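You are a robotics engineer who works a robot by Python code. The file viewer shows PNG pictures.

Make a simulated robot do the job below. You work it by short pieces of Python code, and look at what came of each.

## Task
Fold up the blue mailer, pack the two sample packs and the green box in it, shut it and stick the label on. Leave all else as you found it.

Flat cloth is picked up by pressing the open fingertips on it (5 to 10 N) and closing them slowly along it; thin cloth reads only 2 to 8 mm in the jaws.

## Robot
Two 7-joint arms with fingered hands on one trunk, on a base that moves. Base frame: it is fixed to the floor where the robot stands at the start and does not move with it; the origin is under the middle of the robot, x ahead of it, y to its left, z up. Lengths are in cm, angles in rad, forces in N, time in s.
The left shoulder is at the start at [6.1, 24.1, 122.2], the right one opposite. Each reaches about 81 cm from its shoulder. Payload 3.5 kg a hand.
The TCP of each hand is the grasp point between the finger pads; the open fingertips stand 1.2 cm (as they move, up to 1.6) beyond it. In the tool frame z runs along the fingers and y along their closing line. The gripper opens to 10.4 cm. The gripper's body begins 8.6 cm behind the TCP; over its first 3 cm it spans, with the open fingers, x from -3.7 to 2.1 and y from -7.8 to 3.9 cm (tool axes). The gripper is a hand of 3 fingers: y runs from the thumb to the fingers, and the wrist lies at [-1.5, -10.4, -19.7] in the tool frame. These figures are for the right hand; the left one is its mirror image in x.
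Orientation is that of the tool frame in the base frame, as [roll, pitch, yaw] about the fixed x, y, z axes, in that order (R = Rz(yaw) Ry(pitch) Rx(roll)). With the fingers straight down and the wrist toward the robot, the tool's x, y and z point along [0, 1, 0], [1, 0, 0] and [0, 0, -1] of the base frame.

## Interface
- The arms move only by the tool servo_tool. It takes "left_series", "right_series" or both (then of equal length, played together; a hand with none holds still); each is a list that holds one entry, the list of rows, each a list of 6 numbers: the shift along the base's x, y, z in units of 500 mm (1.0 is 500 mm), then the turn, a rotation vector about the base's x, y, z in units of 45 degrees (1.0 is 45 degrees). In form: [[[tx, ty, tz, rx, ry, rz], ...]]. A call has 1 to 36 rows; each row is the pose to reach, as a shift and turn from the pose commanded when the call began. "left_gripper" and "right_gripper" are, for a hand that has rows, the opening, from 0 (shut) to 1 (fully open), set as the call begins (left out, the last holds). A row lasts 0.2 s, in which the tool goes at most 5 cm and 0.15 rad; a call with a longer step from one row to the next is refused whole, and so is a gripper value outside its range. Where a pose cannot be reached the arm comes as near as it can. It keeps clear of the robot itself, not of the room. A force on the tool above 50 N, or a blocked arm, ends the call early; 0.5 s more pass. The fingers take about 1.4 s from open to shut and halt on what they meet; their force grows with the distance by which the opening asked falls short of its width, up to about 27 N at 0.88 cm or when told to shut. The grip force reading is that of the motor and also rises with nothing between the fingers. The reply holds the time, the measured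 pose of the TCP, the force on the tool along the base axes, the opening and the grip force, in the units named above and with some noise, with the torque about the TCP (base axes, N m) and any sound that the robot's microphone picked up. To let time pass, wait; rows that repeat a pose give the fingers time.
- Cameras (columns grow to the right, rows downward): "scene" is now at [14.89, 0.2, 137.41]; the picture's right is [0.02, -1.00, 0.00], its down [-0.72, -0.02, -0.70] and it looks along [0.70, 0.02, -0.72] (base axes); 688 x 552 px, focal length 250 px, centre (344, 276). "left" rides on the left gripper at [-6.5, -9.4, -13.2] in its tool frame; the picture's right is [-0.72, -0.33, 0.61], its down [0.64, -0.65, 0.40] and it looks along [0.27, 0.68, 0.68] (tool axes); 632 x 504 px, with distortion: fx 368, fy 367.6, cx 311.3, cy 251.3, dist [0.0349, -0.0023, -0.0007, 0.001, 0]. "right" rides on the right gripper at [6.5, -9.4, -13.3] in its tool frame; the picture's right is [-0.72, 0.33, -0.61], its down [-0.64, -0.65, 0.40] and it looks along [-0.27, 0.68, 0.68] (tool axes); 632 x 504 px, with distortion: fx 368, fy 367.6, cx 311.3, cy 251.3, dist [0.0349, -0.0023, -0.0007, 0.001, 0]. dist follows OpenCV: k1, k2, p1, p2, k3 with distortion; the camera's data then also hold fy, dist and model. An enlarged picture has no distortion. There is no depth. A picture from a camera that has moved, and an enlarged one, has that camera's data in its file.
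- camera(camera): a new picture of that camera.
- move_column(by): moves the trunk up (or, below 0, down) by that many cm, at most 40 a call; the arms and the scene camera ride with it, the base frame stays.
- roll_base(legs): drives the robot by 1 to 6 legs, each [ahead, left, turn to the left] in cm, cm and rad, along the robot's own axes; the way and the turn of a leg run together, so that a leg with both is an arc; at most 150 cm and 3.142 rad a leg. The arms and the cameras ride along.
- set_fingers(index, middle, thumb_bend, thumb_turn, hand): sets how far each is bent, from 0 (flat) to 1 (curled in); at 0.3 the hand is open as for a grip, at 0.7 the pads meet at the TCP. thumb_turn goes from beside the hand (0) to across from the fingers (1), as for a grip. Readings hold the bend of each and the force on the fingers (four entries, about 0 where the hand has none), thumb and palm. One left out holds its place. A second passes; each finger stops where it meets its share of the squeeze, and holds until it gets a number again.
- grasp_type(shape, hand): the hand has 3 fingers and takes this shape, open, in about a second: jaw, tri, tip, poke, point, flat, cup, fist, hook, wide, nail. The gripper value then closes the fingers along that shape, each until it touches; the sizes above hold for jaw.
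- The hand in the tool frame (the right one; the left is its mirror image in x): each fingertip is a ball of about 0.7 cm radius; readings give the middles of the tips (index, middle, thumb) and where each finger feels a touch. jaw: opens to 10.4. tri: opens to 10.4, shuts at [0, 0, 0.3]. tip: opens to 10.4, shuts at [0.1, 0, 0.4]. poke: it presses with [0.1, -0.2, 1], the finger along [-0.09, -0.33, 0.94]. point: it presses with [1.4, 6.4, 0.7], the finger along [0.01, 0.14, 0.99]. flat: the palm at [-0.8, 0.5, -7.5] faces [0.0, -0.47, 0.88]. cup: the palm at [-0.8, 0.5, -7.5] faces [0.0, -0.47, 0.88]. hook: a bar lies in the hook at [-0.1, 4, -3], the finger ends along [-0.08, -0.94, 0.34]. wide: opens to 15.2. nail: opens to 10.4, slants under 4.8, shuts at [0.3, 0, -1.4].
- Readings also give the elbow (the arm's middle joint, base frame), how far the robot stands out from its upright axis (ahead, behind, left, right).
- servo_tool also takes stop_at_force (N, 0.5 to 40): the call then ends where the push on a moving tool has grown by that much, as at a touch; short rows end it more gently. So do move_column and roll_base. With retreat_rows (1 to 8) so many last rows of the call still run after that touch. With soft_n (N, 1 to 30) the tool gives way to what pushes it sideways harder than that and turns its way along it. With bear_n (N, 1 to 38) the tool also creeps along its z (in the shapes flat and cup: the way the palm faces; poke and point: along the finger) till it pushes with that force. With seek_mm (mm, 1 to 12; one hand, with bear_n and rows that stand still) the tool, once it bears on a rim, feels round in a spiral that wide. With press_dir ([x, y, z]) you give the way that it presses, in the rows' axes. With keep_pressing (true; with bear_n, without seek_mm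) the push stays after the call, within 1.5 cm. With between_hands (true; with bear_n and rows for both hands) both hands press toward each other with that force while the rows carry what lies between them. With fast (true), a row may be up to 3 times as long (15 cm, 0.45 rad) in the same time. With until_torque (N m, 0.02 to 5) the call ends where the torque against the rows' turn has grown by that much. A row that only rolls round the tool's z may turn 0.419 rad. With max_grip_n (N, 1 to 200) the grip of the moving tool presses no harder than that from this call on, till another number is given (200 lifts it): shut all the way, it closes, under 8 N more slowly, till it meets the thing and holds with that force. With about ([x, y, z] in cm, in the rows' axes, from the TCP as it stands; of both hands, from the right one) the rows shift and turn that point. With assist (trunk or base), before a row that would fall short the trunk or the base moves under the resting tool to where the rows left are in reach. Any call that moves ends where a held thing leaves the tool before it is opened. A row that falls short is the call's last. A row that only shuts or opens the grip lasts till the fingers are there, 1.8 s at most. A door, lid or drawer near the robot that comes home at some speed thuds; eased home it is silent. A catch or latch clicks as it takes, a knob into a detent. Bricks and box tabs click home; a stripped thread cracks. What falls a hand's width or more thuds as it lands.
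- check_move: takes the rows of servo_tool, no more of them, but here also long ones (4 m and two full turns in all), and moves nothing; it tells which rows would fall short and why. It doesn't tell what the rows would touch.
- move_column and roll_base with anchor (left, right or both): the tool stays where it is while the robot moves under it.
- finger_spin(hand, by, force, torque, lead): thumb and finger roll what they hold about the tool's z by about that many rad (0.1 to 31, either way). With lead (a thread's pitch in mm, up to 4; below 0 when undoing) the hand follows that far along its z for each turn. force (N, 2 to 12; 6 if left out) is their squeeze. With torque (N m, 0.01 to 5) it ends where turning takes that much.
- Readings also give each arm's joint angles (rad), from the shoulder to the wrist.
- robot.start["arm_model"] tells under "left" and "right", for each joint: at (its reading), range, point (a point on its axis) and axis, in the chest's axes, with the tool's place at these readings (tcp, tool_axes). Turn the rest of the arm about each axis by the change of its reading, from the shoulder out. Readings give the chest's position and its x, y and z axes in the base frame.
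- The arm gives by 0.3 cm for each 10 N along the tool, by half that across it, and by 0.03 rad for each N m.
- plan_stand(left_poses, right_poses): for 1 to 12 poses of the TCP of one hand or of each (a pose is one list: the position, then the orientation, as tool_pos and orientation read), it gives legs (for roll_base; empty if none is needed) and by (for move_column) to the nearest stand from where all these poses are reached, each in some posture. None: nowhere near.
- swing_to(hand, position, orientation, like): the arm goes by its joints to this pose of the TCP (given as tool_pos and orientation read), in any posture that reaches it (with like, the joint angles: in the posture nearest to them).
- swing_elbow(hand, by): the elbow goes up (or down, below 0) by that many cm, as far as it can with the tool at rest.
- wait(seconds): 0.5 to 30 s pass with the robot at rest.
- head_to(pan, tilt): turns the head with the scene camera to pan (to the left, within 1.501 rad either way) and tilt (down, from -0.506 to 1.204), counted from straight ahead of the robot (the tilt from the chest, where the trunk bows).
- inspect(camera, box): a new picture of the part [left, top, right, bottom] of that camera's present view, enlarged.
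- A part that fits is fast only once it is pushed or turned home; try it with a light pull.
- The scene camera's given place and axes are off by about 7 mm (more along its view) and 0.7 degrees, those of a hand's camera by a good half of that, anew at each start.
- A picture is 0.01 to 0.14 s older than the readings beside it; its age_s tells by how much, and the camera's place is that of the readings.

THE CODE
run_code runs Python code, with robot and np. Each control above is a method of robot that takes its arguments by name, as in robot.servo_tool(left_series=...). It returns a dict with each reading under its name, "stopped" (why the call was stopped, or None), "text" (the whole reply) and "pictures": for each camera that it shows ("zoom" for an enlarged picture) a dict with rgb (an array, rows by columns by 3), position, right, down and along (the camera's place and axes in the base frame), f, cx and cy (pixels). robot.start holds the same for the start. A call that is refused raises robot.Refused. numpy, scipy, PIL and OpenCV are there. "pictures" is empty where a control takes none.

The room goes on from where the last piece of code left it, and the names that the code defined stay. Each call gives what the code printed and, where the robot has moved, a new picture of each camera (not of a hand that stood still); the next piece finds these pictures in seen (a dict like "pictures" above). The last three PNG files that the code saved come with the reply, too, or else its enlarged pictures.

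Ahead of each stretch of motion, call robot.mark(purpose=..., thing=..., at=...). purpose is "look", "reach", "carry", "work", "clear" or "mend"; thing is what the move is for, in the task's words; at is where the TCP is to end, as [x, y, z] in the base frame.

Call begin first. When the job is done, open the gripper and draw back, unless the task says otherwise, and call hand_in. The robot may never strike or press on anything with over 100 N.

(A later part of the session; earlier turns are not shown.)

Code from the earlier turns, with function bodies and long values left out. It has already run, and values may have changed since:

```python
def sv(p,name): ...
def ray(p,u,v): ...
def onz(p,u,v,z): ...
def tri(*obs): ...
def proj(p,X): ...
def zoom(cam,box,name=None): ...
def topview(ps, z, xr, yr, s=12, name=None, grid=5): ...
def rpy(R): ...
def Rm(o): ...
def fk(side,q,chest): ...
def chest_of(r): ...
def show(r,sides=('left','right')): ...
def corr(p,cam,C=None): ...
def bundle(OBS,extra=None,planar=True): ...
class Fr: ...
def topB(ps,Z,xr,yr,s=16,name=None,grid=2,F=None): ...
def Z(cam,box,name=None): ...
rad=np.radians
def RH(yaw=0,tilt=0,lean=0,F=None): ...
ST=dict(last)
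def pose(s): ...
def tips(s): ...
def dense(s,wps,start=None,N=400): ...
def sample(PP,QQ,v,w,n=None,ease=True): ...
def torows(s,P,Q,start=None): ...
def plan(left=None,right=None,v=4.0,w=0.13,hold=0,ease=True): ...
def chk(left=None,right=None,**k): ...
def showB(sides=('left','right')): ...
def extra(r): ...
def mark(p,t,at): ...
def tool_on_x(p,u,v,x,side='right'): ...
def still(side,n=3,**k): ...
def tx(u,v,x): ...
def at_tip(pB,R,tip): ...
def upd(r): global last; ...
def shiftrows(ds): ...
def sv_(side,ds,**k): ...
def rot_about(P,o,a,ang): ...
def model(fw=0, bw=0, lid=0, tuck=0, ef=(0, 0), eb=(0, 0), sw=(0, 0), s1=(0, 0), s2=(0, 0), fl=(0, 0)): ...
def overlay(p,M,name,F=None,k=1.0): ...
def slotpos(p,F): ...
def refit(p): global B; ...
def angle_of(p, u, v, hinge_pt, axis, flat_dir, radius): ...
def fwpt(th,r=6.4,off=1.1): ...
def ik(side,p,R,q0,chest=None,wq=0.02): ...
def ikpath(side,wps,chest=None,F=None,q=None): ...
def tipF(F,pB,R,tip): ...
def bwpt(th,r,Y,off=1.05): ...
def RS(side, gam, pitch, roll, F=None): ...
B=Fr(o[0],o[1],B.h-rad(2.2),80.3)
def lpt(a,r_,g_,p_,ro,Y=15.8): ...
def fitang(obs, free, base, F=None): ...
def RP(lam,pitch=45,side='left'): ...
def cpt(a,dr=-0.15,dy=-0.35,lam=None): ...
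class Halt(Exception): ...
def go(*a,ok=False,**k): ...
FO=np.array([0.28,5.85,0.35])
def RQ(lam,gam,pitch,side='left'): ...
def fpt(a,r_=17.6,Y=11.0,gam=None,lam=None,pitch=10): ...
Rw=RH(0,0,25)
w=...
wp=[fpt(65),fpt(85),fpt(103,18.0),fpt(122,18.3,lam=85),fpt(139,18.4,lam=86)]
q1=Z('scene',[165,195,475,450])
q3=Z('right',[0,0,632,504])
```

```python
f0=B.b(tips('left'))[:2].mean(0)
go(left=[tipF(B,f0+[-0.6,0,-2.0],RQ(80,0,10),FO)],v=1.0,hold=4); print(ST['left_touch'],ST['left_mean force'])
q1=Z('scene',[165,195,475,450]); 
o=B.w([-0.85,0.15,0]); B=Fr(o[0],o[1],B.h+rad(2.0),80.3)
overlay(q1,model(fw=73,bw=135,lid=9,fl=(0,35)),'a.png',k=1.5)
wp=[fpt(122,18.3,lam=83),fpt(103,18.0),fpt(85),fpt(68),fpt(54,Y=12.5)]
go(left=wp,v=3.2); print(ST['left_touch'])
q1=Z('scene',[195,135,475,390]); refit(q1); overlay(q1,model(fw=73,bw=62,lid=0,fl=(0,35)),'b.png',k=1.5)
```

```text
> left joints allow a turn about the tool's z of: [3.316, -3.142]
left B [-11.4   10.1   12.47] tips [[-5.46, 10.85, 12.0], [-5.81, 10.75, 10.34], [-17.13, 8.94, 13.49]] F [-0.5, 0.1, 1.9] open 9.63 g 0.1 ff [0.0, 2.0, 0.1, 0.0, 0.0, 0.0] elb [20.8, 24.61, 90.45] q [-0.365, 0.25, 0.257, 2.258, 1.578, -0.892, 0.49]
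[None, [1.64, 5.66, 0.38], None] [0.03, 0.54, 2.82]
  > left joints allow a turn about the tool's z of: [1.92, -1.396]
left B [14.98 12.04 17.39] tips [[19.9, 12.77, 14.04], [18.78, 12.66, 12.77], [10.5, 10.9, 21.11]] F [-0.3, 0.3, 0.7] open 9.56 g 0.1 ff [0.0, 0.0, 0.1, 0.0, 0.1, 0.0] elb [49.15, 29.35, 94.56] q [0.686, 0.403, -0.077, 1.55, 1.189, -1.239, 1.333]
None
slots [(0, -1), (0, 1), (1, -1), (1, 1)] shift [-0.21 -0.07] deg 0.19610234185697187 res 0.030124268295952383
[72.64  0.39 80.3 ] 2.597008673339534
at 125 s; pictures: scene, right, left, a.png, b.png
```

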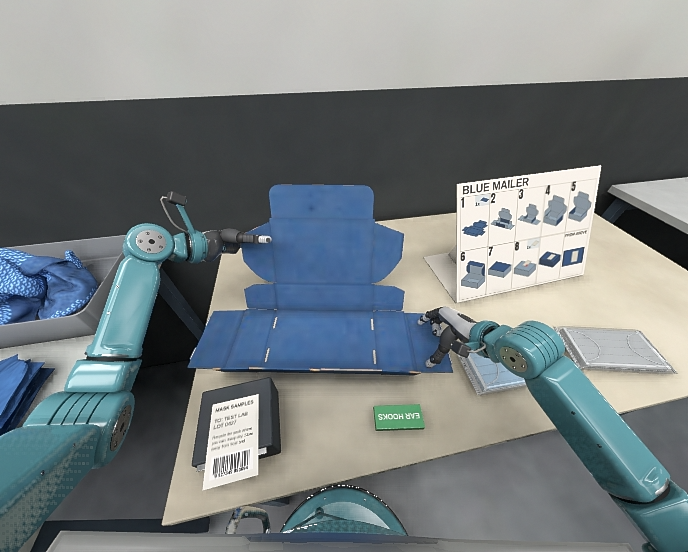

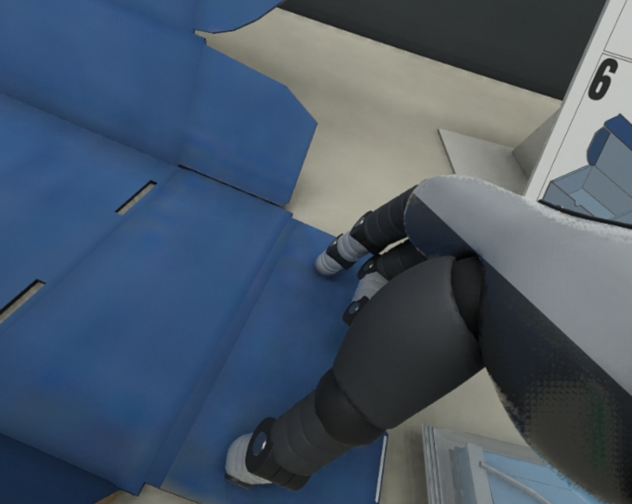

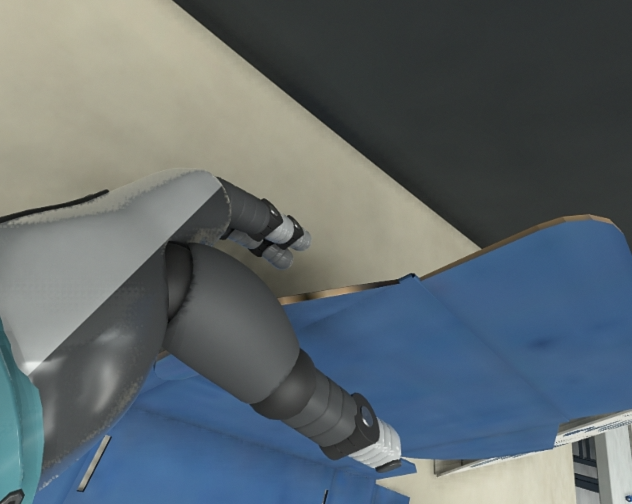

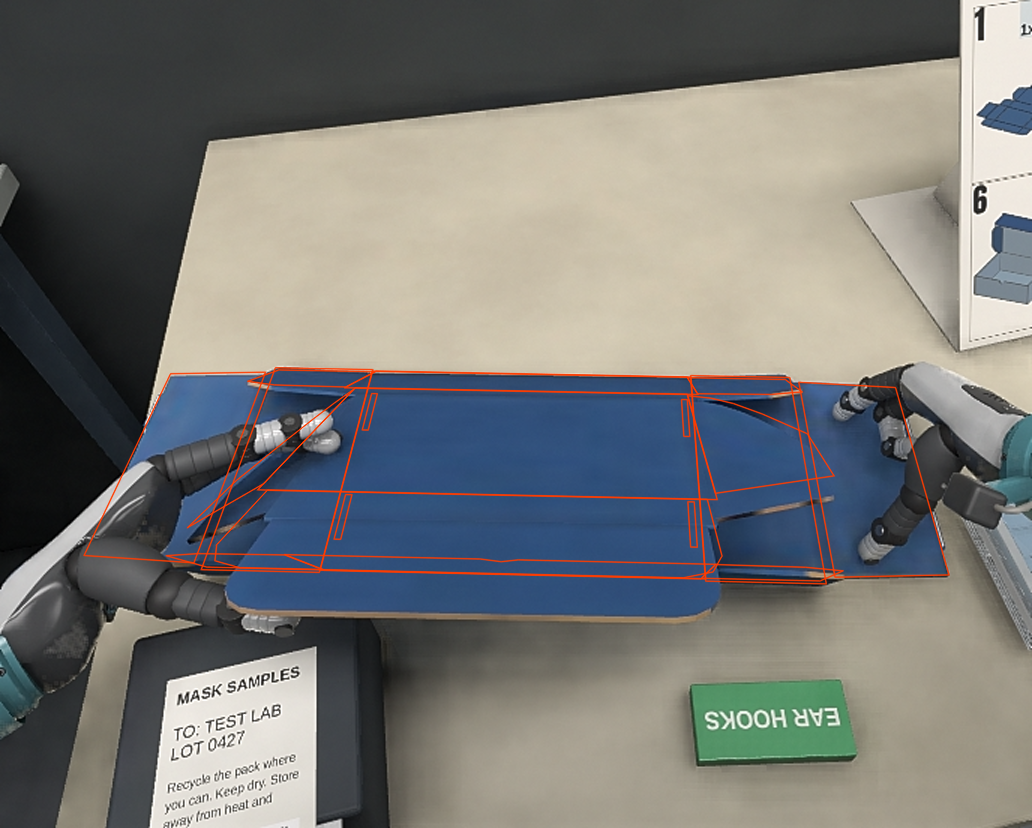

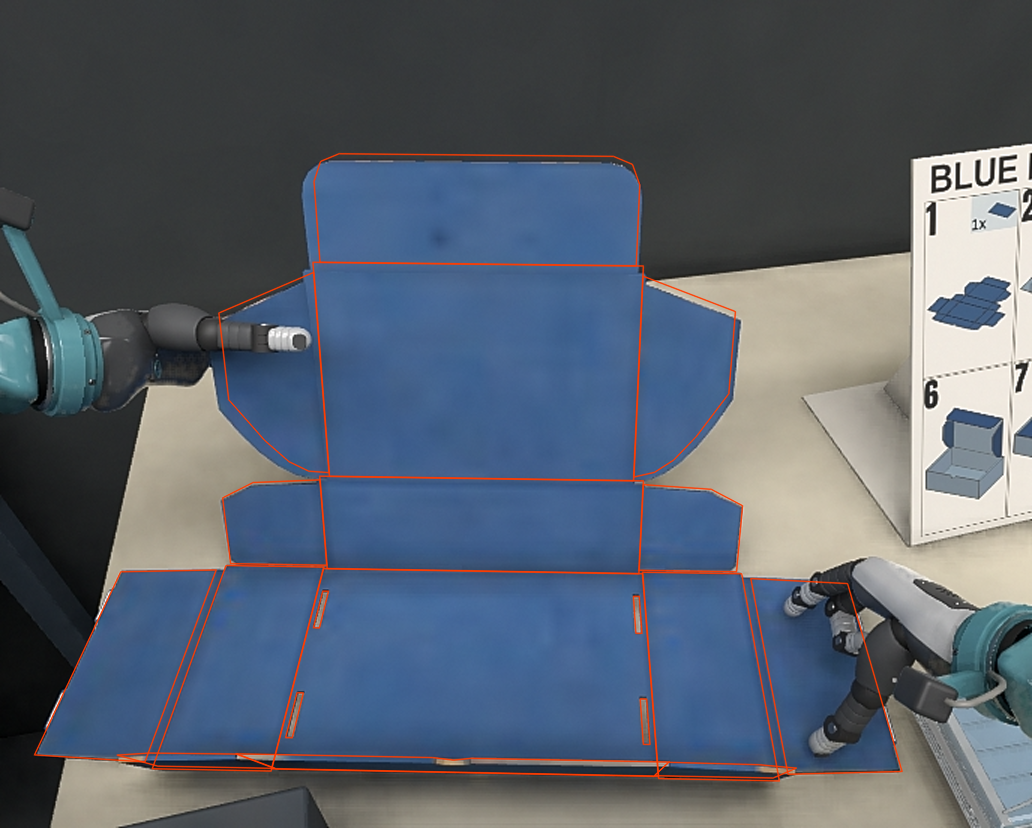

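```python
def ear_frame(which,g,th,psi):
    sx=1 if which=='back' else -1
    v=np.array([sx*np.cos(rad(th)),0,np.sin(rad(th))]); nin=np.array([-sx*np.sin(rad(th)),0,np.cos(rad(th))]); Yv=np.array([0,g,0.])
    e=np.cos(rad(psi))*Yv+np.sin(rad(psi))*nin; n=np.sin(rad(psi))*Yv-np.cos(rad(psi))*nin
    return np.array([sx*8.1,g*12.4,0]),e,v,n
def on_panel(fr,u,v_,R,tl,off=1.03):
    o,e,v,n=fr; T=np.array(tl)@R.T@B.R; m=T.mean(0); low=((T-m)@n).min()
    c=o+u*e+v_*v+(off-low)*n
    return (B.w(c-m),R)
TL=[[-0.58,5.8,0.33],[1.1,5.88,0.38]]
Re=RS('left',0,25,35)
e0=on_panel(ear_frame('back',1,63,-12),5.6,4.3,Re,TL)
wl=[tipF(B,[19,20.5,11.5],RQ(52,0,14),FO),tipF(B,[14.5,21.5,5.5],RS('left',0,23,35),FO),e0]
Rh_=RH(25,0,14)
wr=[(B.w([-0.6,-23.5,4]),RH(0,0,24)),(B.w([0,-12,5.5]),RH(14,0,19)),(B.w([0.2,-3.5,3.5]),Rh_),(B.w([0.2,-3,1.5]),Rh_)]
ikpath('left',wl); ikpath('right',wr); chk(left=wl,right=wr)
mark("reach","ear of the blue mailer",e0[0])
go(left=wl,right=wr,v=3.5,right_gripper=1.0)
mark("work","blue mailer",wr[-1][0])
still('right',4,bear_n=15,press_dir=[0,0,-1],keep_pressing=True); print(ST['right_touch'],ST['left_touch'])
q1=Z('scene',[195,135,475,390]); refit(q1); overlay(q1,model(fw=73,bw=63,lid=3,fl=(0,33)),'a.png',k=1.5)
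```

```text
tcp [14.6 19.4 15.3] err 0.0 0 q [ 0.61  0.5   0.03  1.51  1.25 -1.23  1.2 ] elb [-24.  33.  14.] wr [ 2. 36. 23.] d 46
tcp [ 9.9 20.4  8.9] err 0.0 0 q [ 0.53  0.58 -0.03  1.52  1.26 -1.3   0.95] elb [-27.  35.  14.] wr [ 0. 37. 21.] d 46
tcp [ 7.5 16.4  6.2] err 0.0 0 q [ 0.42  0.54 -0.07  1.67  1.15 -1.24  1.03] elb [-29.  34.  12.] wr [-2. 32. 19.] d 43
tcp [ -0.6 -23.5   4. ] err 0.0 0 q [ 0.23  0.63 -0.28  2.19  0.61 -1.24  0.75] elb [-34. -47.  12.] wr [-11. -33.  21.] d 32
tcp [ -0.  -12.    5.5] err 0.0 0 q [ 0.51  0.38 -0.57  2.1   0.49 -1.42  0.67] elb [-26. -39.  11.] wr [ -8. -22.  24.] d 34
tcp [ 0.2 -3.5  3.5] err 0.0 0 q [ 0.63  0.2  -0.77  1.9   0.41 -1.39  0.57] elb [-23. -33.  11.] wr [ -7. -14.  22.] d 39
tcp [ 0.2 -3.   1.5] err 0.0 0 q [ 0.61  0.19 -0.79  1.85  0.38 -1.33  0.56] elb [-24. -33.  11.] wr [ -7. -13.  20.] d 40
8 rows: every row is in reach
left fingertips at the last pose, as now bent (base frame): [[84.5, 18.3, 83.7], [83.5, 18.7, 82.5], [74.6, 15.3, 89.6]]
right fingertips at the last pose, as now bent (base frame): [[77.2, -0.2, 80.6], [73.6, -4.4, 85.4], [67.7, -5.2, 81.0]]
  > left joints allow a turn about the tool's z of: [1.745, -1.92]
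  > right joints allow a turn about the tool's z of: [1.222, -2.443]
left B [ 7.34 16.49  6.3 ] tips [[12.53, 17.48, 3.46], [11.49, 17.96, 2.21], [2.5, 14.94, 9.37]] F [0.1, 0.0, 0.0] open 9.56 g 0.0 ff [0.1, 0.1, 0.0, 0.0, 0.1, 0.0] elb [42.1, 33.0, 92.77] q [0.417, 0.548, -0.072, 1.677, 1.157, -1.236, 1.035]
right B [ 0.11 -2.82  0.95] tips [[5.35, -0.29, 0.73], [0.68, -4.8, 5.29], [-5.24, -5.35, 0.87]] F [0.1, 0.6, 1.7] open 9.68 g 0.1 ff [0.9, 0.0, 0.0, 0.0, 0.3, 0.0] elb [51.4, -34.73, 91.58] q [0.646, 0.23, -0.855, 1.836, 0.401, -1.295, 0.618]
  > right joints allow a turn about the tool's z of: [1.222, -2.269]
right B [ 0.23 -2.92  0.68] tips [[5.47, -0.39, 0.45], [0.8, -4.9, 5.02], [-5.34, -5.36, 0.61]] F [-0.4, -2.4, 16.6] open 9.64 g 0.0 ff [5.2, 0.0, 0.0, 0.0, 11.0, 0.0] elb [51.72, -35.08, 91.89] q [0.649, 0.227, -0.855, 1.824, 0.407, -1.288, 0.613]
[[-0.18, 5.81, 0.72], None, [-0.48, -6.57, 0.7]] None
slots [(1, -1), (1, 1)] shift [ 0.   -0.02] deg 0.02814356697575368 res 0.019898803740813875
[72.64  0.36 80.3 ] 2.625152240315288
at 132 s; pictures: scene, right, left, a.png
```

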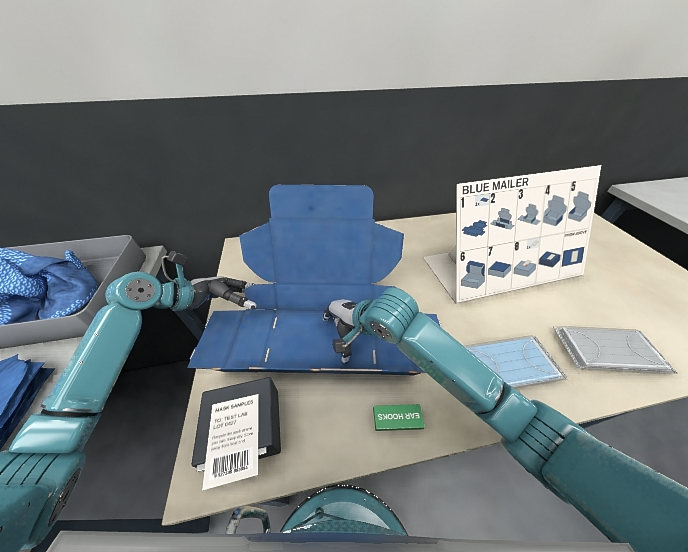

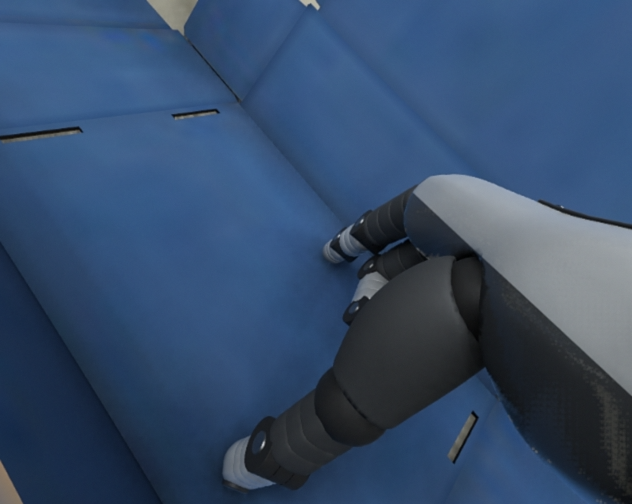

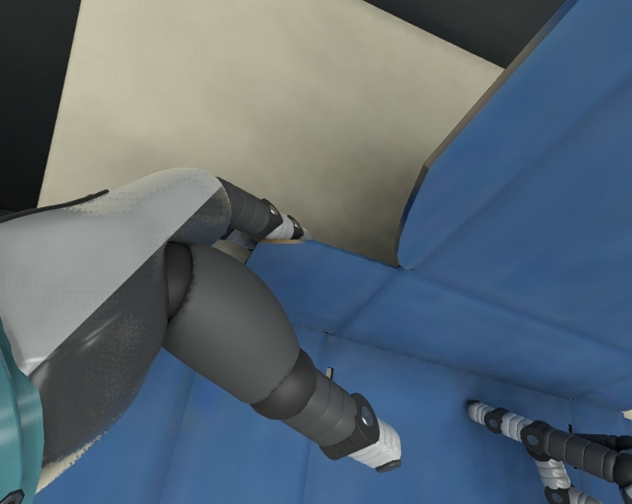

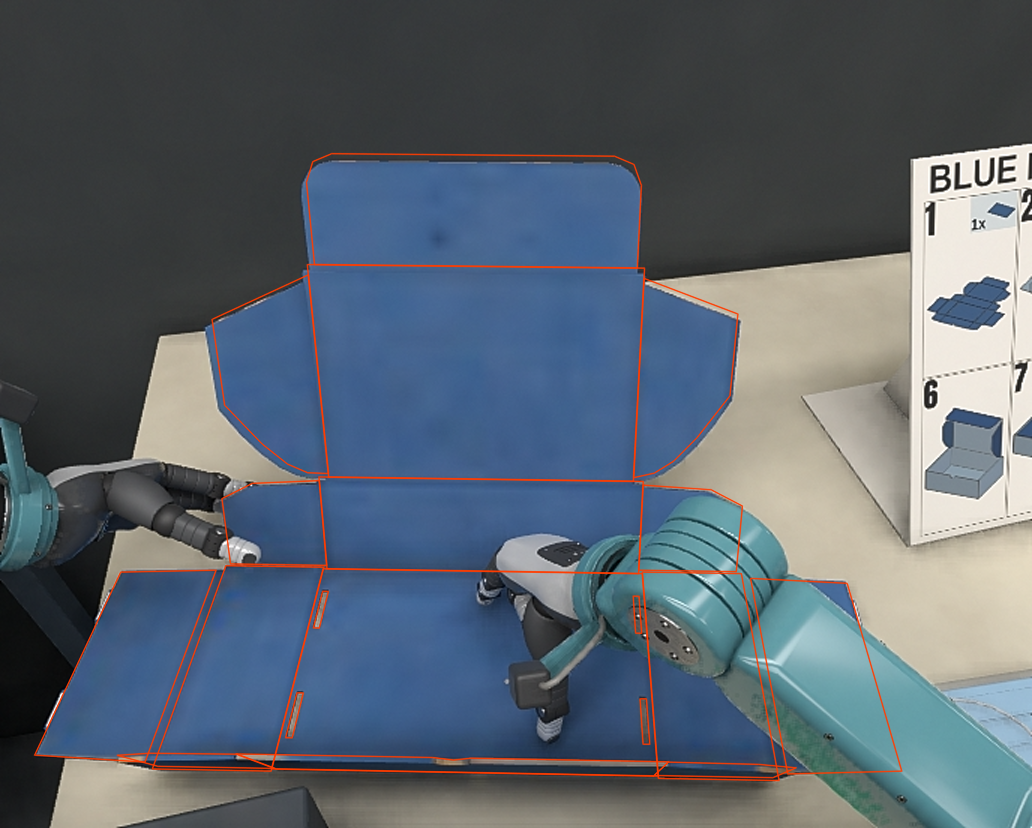

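```python
def bear(psi,th=63,u=5.7,v_=3.9): return on_panel(ear_frame('back',1,th,psi),u,v_,Re,TL)
mark("work","ear of the blue mailer",bear(135)[0])
go(left=[bear(10,66),bear(35,70),bear(60,68),bear(85,64),bear(105,61)],v=1.8); print(ST['left_touch'])
go(left=[bear(120,59),bear(137,57)],v=0.5,stop_at_force=4,ok=True); print(ST['left_touch'])
q1=Z('scene',[215,235,395,385]); overlay(q1,model(fw=73,bw=58,lid=3,fl=(0,33),eb=(0,135)),'a.png',k=1.3)
q3=Z('right',[0,0,400,320]); overlay(q3,model(fw=73,bw=58,lid=3,fl=(0,33),eb=(0,135)),'b.png')
```

```text
> left joints allow a turn about the tool's z of: [3.665, -2.094]
left B [ 0.4  11.04  9.54] tips [[4.59, 11.38, 7.39], [4.56, 12.51, 5.46], [-4.45, 9.49, 12.59]] F [0.1, 0.5, 0.0] open 9.53 g 0.0 ff [0.9, 0.0, 0.0, 0.1, 0.1, 0.0] elb [37.61, 32.65, 91.57] q [0.237, 0.55, -0.068, 2.089, 1.031, -1.281, 1.312]
[[-0.98, 5.14, 1.18], None, None]
  > left joints allow a turn about the tool's z of: [3.665, -2.094]
left B [1.65 7.86 9.23] tips [[5.7, 8.36, 7.06], [5.82, 9.33, 5.15], [-3.19, 6.31, 12.28]] F [-0.5, 0.2, 0.6] open 9.45 g 0.1 ff [0.4, 0.2, 0.1, 0.0, 0.0, 0.0] elb [39.26, 31.03, 91.07] q [0.305, 0.483, -0.162, 2.065, 0.937, -1.285, 1.361]
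[[-0.88, 5.06, 1.22], None, None]
at 138 s; pictures: scene, right, left, a.png, b.png
```

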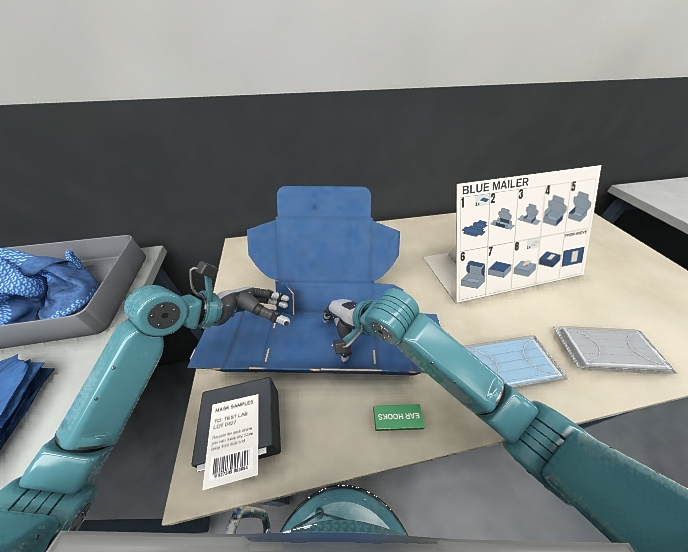

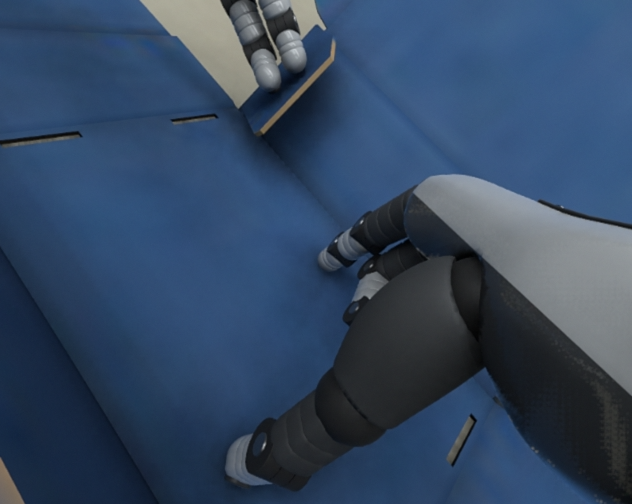

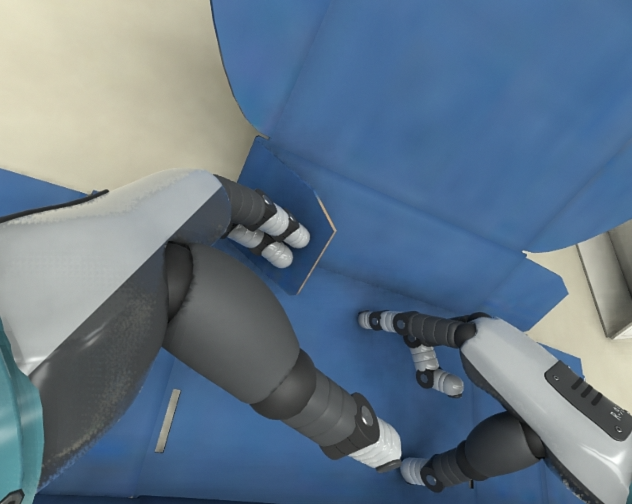

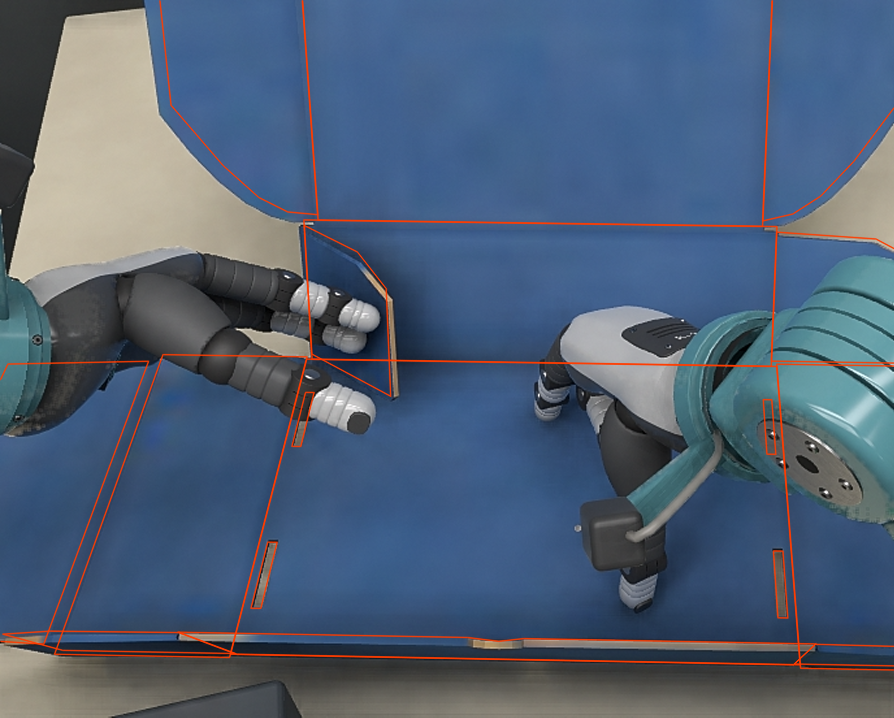

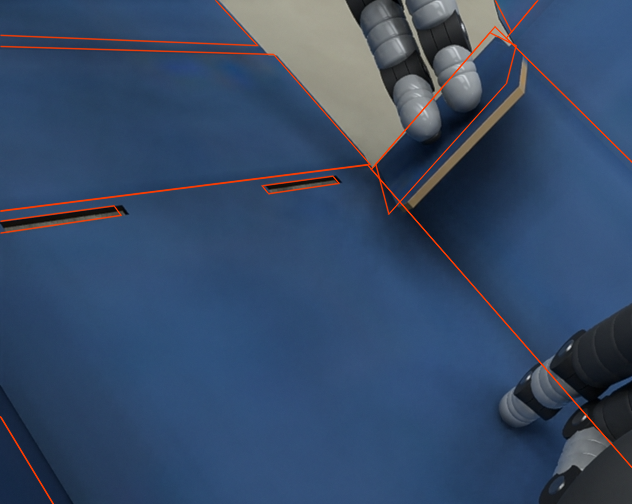

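```python
Re2=RS('left',12,25,35)
def bear(psi,th=63,u=5.7,v_=3.9,R=None): return on_panel(ear_frame('back',1,th,psi),u,v_,Re if R is None else R,TL)
r=go(left=[bear(146,56,R=RS('left',6,25,35)),bear(155,55,R=Re2)],v=0.5,stop_at_force=3,hold=2,ok=True); print(ST['left_touch'])
q3=Z('right',[0,0,400,320]); overlay(q3,model(fw=73,bw=57,lid=3,fl=(0,33),eb=(0,155)),'b.png')
q1=Z('scene',[215,235,395,385]); overlay(q1,model(fw=73,bw=57,lid=3,fl=(0,33),eb=(0,155)),'a.png',k=1.3)
```

```text
> left joints allow a turn about the tool's z of: [0.873, -1.745]
left B [3.33 5.57 8.56] tips [[8.09, 7.52, 5.83], [7.06, 7.9, 4.59], [-1.08, 3.04, 11.62]] F [0.1, -0.2, -0.4] open 9.58 g 0.2 ff [0.6, 0.1, 0.1, 0.0, 0.1, 0.0] elb [39.08, 27.47, 89.34] q [0.276, 0.358, -0.225, 2.124, 0.618, -1.278, 1.587]
[[-1.03, 6.53, 0.69], None, None]
at 142 s; pictures: scene, left, b.png, a.png
```

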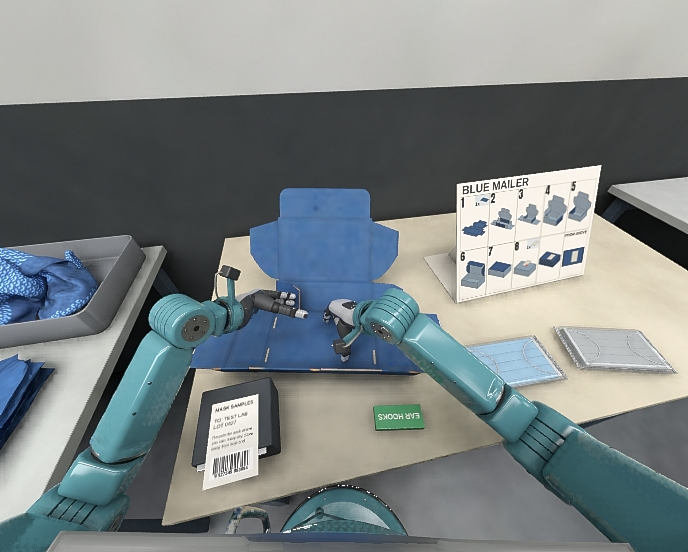

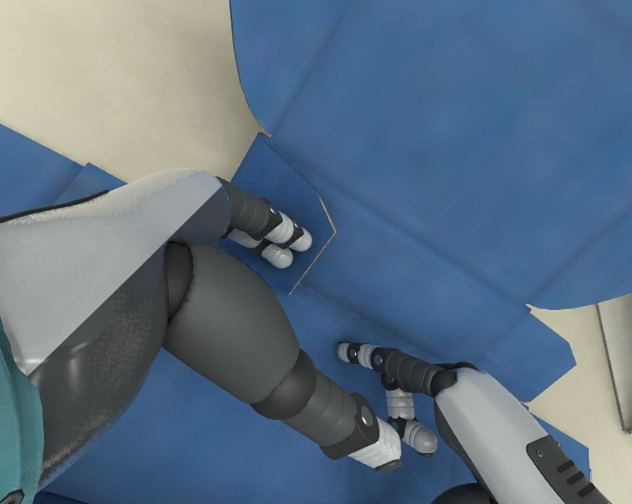

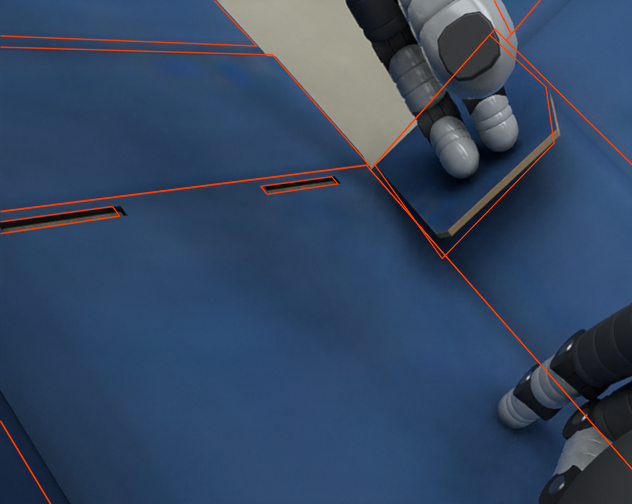

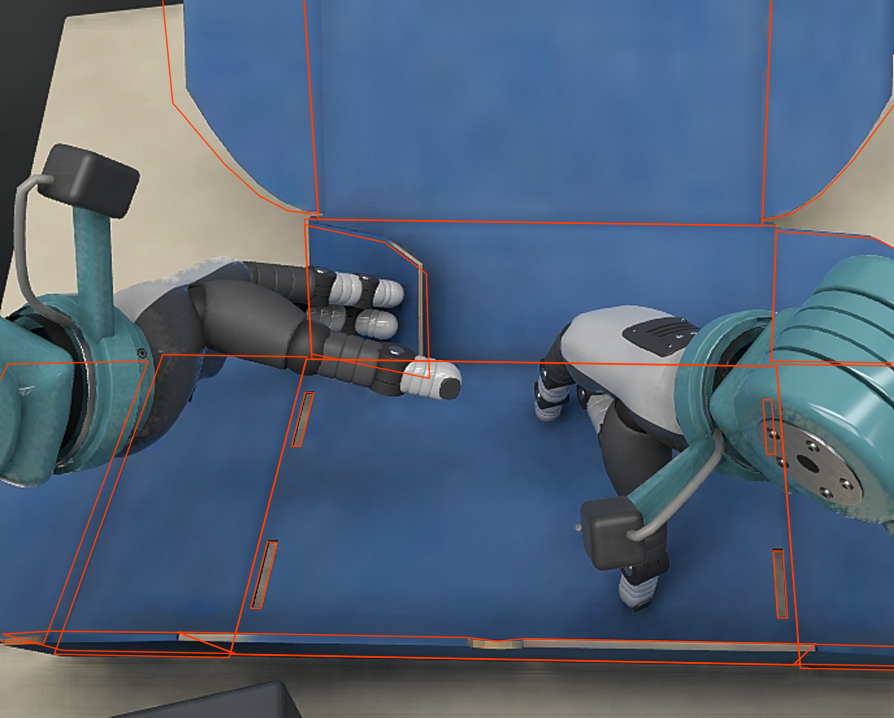

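```python
Rf=RS('left',0,25,45)
def fear(psi,th=73,u=5.7,v_=3.9,R=None): return on_panel(ear_frame('front',1,th,psi),u,v_,Rf if R is None else R,TL)
wl=[bear(130,58),bear(100,61),tipF(B,[2.5,17,5.6],Re,FO),tipF(B,[-6,23.0,5.4],Rf,FO),tipF(B,[-11.3,22.6,4.4],Rf,FO),fear(-10)]
ikpath('left',wl); chk(left=wl,v=3.0)
mark("reach","ear of the blue mailer",wl[-1][0])
go(left=wl,v=3.0); print(ST['left_touch'])
q3=Z('right',[0,0,400,320]); overlay(q3,model(fw=73,bw=63,lid=3,fl=(0,33),eb=(0,85)),'b.png')
q1=Z('scene',[185,255,365,435]); overlay(q1,model(fw=73,bw=63,lid=3,fl=(0,33),eb=(0,85)),'a.png',k=1.3)
```

```text
tcp [1.1 8.5 9.4] err 0.0 0 q [ 0.29  0.48 -0.12  2.08  0.95 -1.3   1.34] elb [-33.  32.  10.] wr [-8. 24. 22.] d 34
tcp [ 0.2 11.5  9.6] err 0.0 0 q [ 0.23  0.54 -0.04  2.09  1.04 -1.3   1.29] elb [-34.  34.  11.] wr [-9. 27. 22.] d 34
tcp [-2.1 15.8  9. ] err 0.0 0 q [ 0.1   0.6   0.11  2.1   1.16 -1.29  1.19] elb [-37.  36.  12.] wr [-12.  32.  22.] d 34
tcp [-9.9 21.5  9.5] err 0.0 0 q [-0.19  0.62  0.45  2.25  1.32 -1.45  1.23] elb [-45.  37.  13.] wr [-18.  37.  24.] d 30
tcp [-15.2  21.1   8.5] err 0.0 0 q [-0.4   0.51  0.58  2.37  1.33 -1.45  1.14] elb [-50.  35.  14.] wr [-24.  36.  23.] d 27
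tcp [-15.7  16.2   7. ] err 0.0 0 q [-0.4   0.43  0.42  2.45  1.16 -1.41  1.2 ] elb [-51.  32.  13.] wr [-24.  31.  21.] d 25
13 rows: every row is in reach
left fingertips at the last pose, as now bent (base frame): [[60.6, 17.3, 83.9], [59.4, 17.7, 82.7], [52.0, 13.8, 91.1]]
  > left joints allow a turn about the tool's z of: [4.014, -2.618]
left B [-15.97  16.4    7.16] tips [[-11.63, 17.47, 3.89], [-12.62, 18.18, 2.6], [-20.14, 14.52, 10.93]] F [-0.7, 0.7, 1.1] open 9.65 g 0.1 ff [0.0, 0.0, 0.1, 0.1, 0.0, 0.1] elb [19.83, 32.72, 95.09] q [-0.457, 0.532, 0.401, 2.457, 1.185, -1.304, 1.246]
None
at 148 s; pictures: scene, left, b.png, a.png
```

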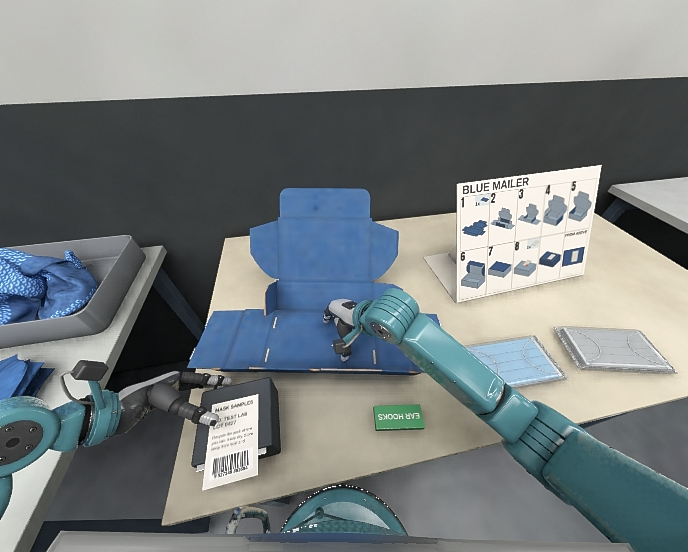

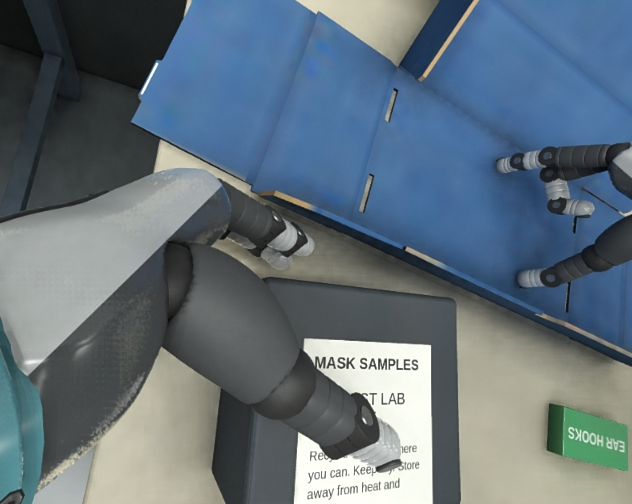

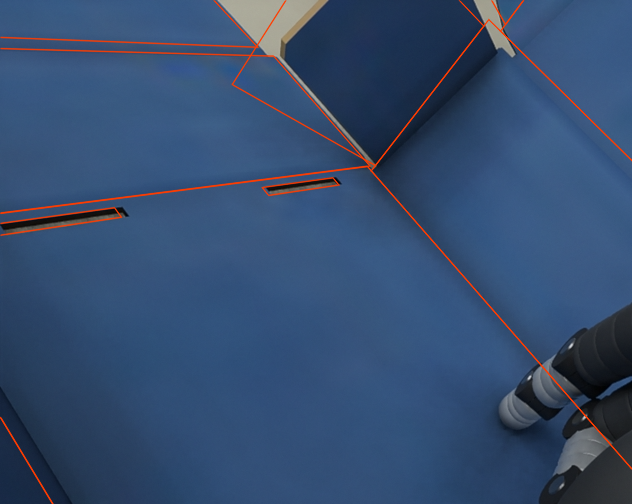

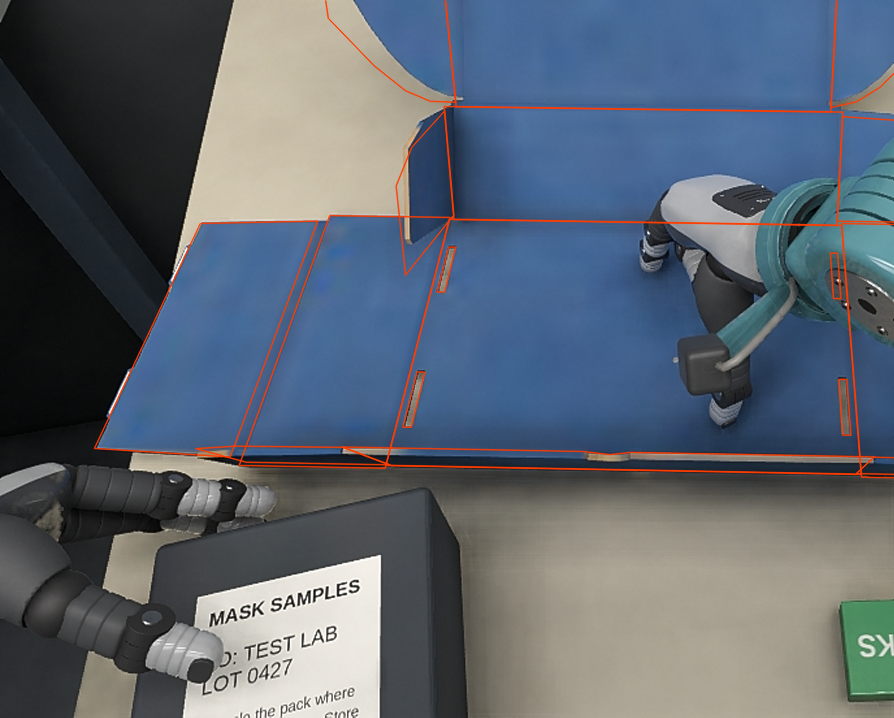

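```python
Rf2=RS('left',-8,25,45)
mark("work","ear of the blue mailer",fear(150)[0])
go(left=[fear(10,77,v_=3.4),fear(35,80,v_=3.3),fear(60,78,v_=3.2),fear(85,74,v_=3.1),fear(110,72,v_=3.0),fear(135,70,v_=3.0,R=Rf2)],v=1.8); print(ST['left_touch'])
r=go(left=[fear(146,69,v_=3.0,R=Rf2),fear(156,68,v_=3.0,R=Rf2)],v=0.5,stop_at_force=3,hold=1,ok=True); print(ST['left_touch'])
q1=Z('scene',[185,255,365,435]); overlay(q1,model(fw=68,bw=53,lid=3,fl=(0,33),eb=(0,84),ef=(0,156)),'a.png',k=1.3)
q3=Z('left',[0,0,632,504]); overlay(q3,model(fw=68,bw=53,lid=3,fl=(0,33),eb=(0,84),ef=(0,156)),'b.png')
```

```text
> left joints allow a turn about the tool's z of: [4.014, -1.745]
left B [-8.5   8.19  8.3 ] tips [[-3.78, 8.86, 4.75], [-4.89, 9.34, 3.74], [-12.89, 6.92, 12.08]] F [1.0, 1.5, 0.5] open 9.61 g 0.1 ff [0.0, 0.7, 0.0, 0.1, 0.1, 0.1] elb [32.95, 32.48, 91.45] q [0.061, 0.553, -0.056, 2.314, 1.03, -1.419, 1.44]
[None, [1.21, 5.56, 0.83], None]
  > left joints allow a turn about the tool's z of: [4.189, -2.443]
left B [-9.74  6.77  8.34] tips [[-5.02, 7.45, 4.79], [-6.13, 7.92, 3.78], [-14.12, 5.48, 12.12]] F [0.1, 0.8, 0.3] open 9.6 g 0.1 ff [0.0, 0.7, 0.1, 0.0, 0.1, 0.0] elb [32.11, 32.23, 91.02] q [0.031, 0.534, -0.086, 2.372, 0.977, -1.421, 1.478]
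[None, [1.36, 5.67, 0.87], None]
at 153 s; pictures: scene, left, a.png, b.png
```

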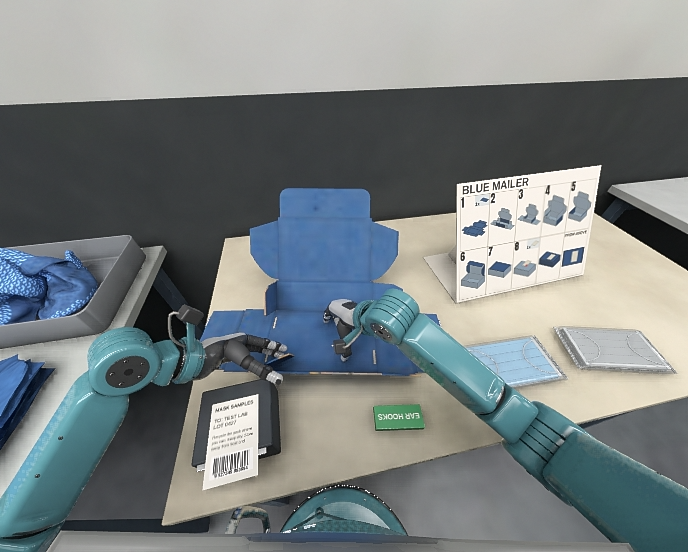

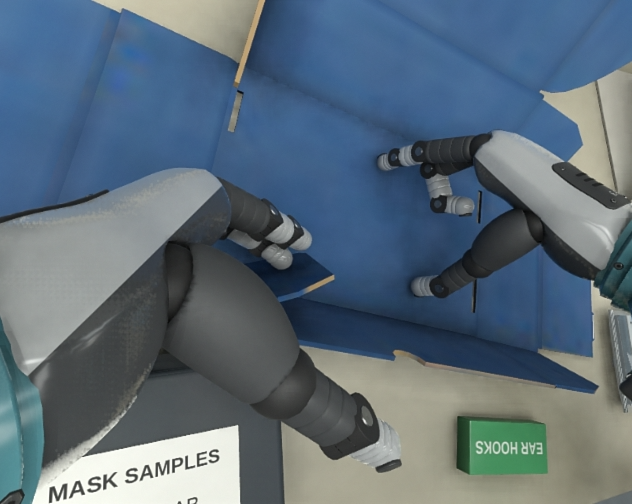

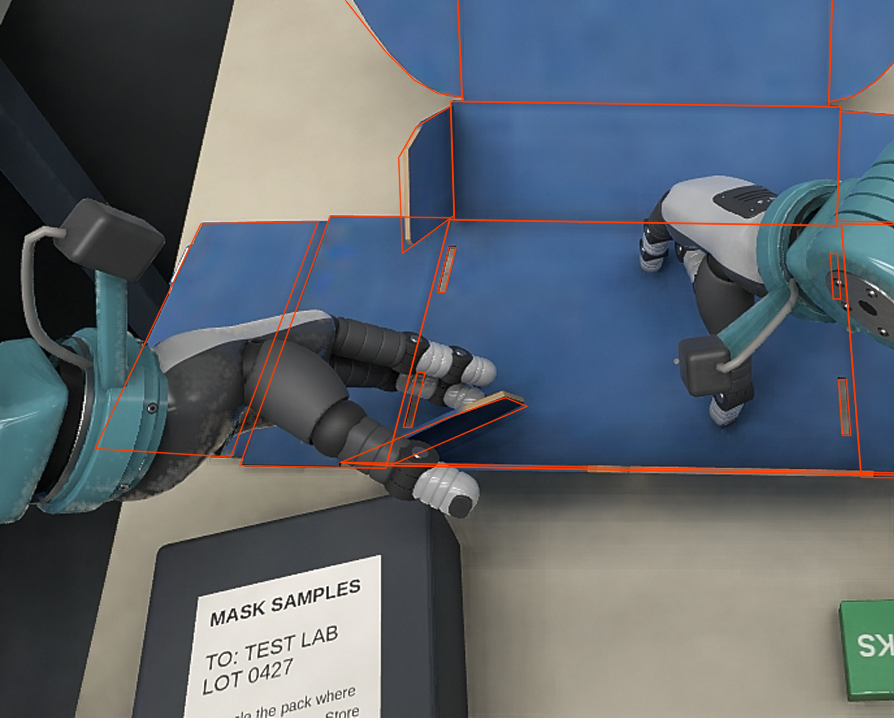

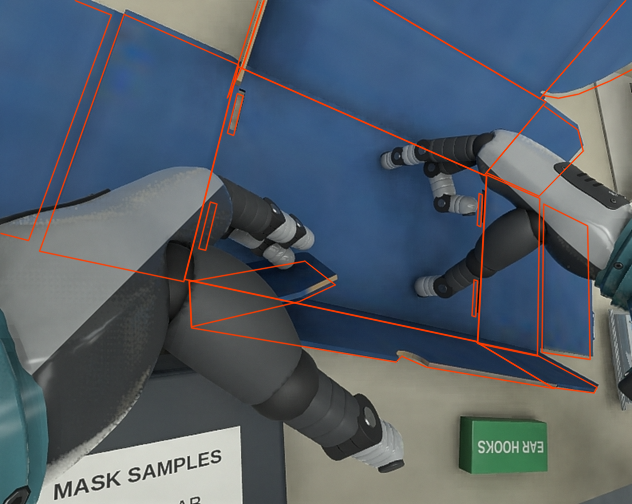

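```python
ta,tb=B.b([39.9,20.16,80]),B.b([109.36,38.96,80])
for X in(-7.5,-6,-4.5,0): print(X,ta[1]+(X-ta[0])*(tb[1]-ta[1])/(tb[0]-ta[0]))
la,lb=B.b([105.25,58.19,79]),B.b(onz(corr(seen['scene'],'scene'),75,452,78.7)); print(la,lb)
def wing_frame(g,tho,beta):
    # frame on the inner wall: origin at its hinge, e along it, v = +X, n = its outer face's normal
    d=lambda a:np.array([0,g*np.cos(rad(a)),np.sin(rad(a))])
    o=np.array([0,g*12.7,0])+7.85*d(tho)+0.65*d(tho+beta/2)
    return o,d(tho+beta),np.array([1.,0,0]),d(tho+beta-90)
def wpt(tho,beta,R,s=6.2,X=-4.5,off=1.03,g=1,tl=None): return on_panel(wing_frame(g,tho,beta),s,X,R,TL if tl is None else tl,off)
W0=[wpt(0,0,RS('left',0,10,45),s=9.6,X=-6.0,off=1.35),wpt(0,0,RS('left',0,10,45),s=6.7,X=-6.0,off=1.25)]
W1=[wpt(12,10,RS('left',0,12,40),s=6.4,X=-5.8),wpt(28,19,RS('left',0,15,28),X=-5.2),wpt(48,31,RS('left',0,18,10),X=-4.6),wpt(66,45,RS('left',0,24,-18),X=-4),wpt(79,62,RS('left',0,34,-48),X=-3.5),wpt(82,80,RS('left',0,46,-75),X=-3),wpt(82,90,RS('left',0,54,-88),X=-3)]
wl=[fear(130,70,v_=3.0,R=Rf2),fear(100,72,v_=3.2),tipF(B,[-4,18,5],Rf,FO),tipF(B,[-5.5,29.5,3.5],RS('left',0,15,45),FO),tipF(B,[-6,31.8,0.5],RS('left',0,11,45),FO)]+W0
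ikpath('left',wl+W1)
for w_ in W0+W1: print(B.b(w_[0]+np.array(TL+[[0,-5.9,0.2]])@w_[1].T).round(1).tolist())
chk(left=wl+W1,v=5,w=0.15);
```

```text
-7.5 26.670181198535065
-6 27.003262384765744
-4.5 27.33634357099642
0 28.335587129688456
[35.22 56.27 -1.3 ] [-22.62  42.64  -1.6 ]
tcp [-8.4  8.7  8.6] err 0.0 0 q [ 0.06  0.56 -0.04  2.31  1.05 -1.42  1.43] elb [-38.  34.  11.] wr [-15.  25.  23.] d 29
tcp [-7.5 11.   8.9] err 0.0 0 q [-0.    0.55  0.05  2.35  1.   -1.41  1.51] elb [-40.  34.  11.] wr [-16.  26.  23.] d 28
tcp [-7.9 16.5  9.1] err 0.0 0 q [-0.08  0.61  0.24  2.28  1.17 -1.41  1.37] elb [-42.  36.  13.] wr [-16.  32.  23.] d 29
tcp [-9.4 28.7  7.8] err 0.0 0 q [-0.14  0.6   0.58  1.88  1.55 -1.53  0.92] elb [-44.  37.  13.] wr [-18.  46.  19.] d 39
tcp [-9.9 31.3  4.8] err 0.0 0 q [-0.12  0.59  0.58  1.67  1.6  -1.56  0.76] elb [-43.  37.  13.] wr [-18.  49.  15.] d 43
tcp [-9.9 30.4  2.3] err 0.0 0 q [-0.11  0.55  0.55  1.62  1.58 -1.53  0.7 ] elb [-43.  35.  12.] wr [-18.  49.  12.] d 44
tcp [-9.9 27.5  2.4] err 0.0 0 q [-0.14  0.5   0.52  1.72  1.54 -1.49  0.76] elb [-44.  34.  11.] wr [-18.  46.  12.] d 42
tcp [-10.1  27.1   6.6] err 0.0 0 q [-0.16  0.51  0.58  1.87  1.57 -1.5   0.8 ] elb [-45.  35.  12.] wr [-19.  45.  16.] d 39
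tcp [-10.2  25.2  10.4] err 0.0 0 q [-0.18  0.46  0.63  2.02  1.59 -1.47  0.72] elb [-45.  33.  11.] wr [-20.  43.  19.] d 36
tcp [-10.3  20.8  13.5] err 0.0 0 q [-0.17  0.36  0.62  2.17  1.6  -1.4   0.52] elb [-45.  31.  10.] wr [-21.  39.  20.] d 32
tcp [-9.6 15.6 12.7] err 0.0 0 q [-0.11  0.21  0.51  2.13  1.64 -1.37 -0.04] elb [-44.  26.   8.] wr [-19.  36.  16.] d 33
tcp [-7.6 12.5  9.9] err 0.0 0 q [ 0.05  0.19  0.38  1.94  1.69 -1.48 -0.64] elb [-39.  25.   7.] wr [-13.  34.  14.] d 38
tcp [-4.8 12.2  7.7] err 0.0 0 q [ 0.27  0.28  0.23  1.71  1.67 -1.66 -1.08] elb [-33.  27.   9.] wr [-6. 33. 15.] d 42
tcp [-3.5 12.3  7.1] err 0.0 0 q [ 0.4   0.33  0.13  1.64  1.62 -1.75 -1.24] elb [-29.  29.  10.] wr [-2. 32. 17.] d 44
[[-5.4, 30.7, -1.4], [-6.6, 30.9, -2.6], [-14.1, 29.5, 6.4]]
[[-5.4, 27.8, -1.2], [-6.6, 28.0, -2.5], [-14.1, 26.6, 6.5]]
[[-5.3, 27.5, 3.3], [-6.3, 27.7, 2.0], [-14.6, 26.1, 10.3]]
[[-4.8, 25.4, 8.2], [-5.6, 25.8, 6.7], [-15.4, 24.3, 13.1]]
[[-4.5, 20.6, 13.0], [-4.7, 21.0, 11.4], [-16.1, 20.3, 14.5]]
[[-4.3, 14.4, 14.7], [-3.7, 15.0, 13.3], [-15.2, 16.2, 11.0]]
[[-4.2, 9.6, 13.6], [-2.8, 10.2, 12.7], [-11.5, 14.8, 6.2]]
[[-3.8, 7.8, 11.5], [-2.2, 8.0, 11.2], [-6.3, 16.1, 3.6]]
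[[-3.8, 7.4, 10.2], [-2.2, 7.4, 10.2], [-3.7, 17.0, 3.4]]
25 rows: every row is in reach
left fingertips at the last pose, as now bent (base frame): [[68.3, 7.6, 90.6], [70.0, 7.6, 90.5], [68.1, 17.3, 83.9]]
at 155 s; pictures: scene
```

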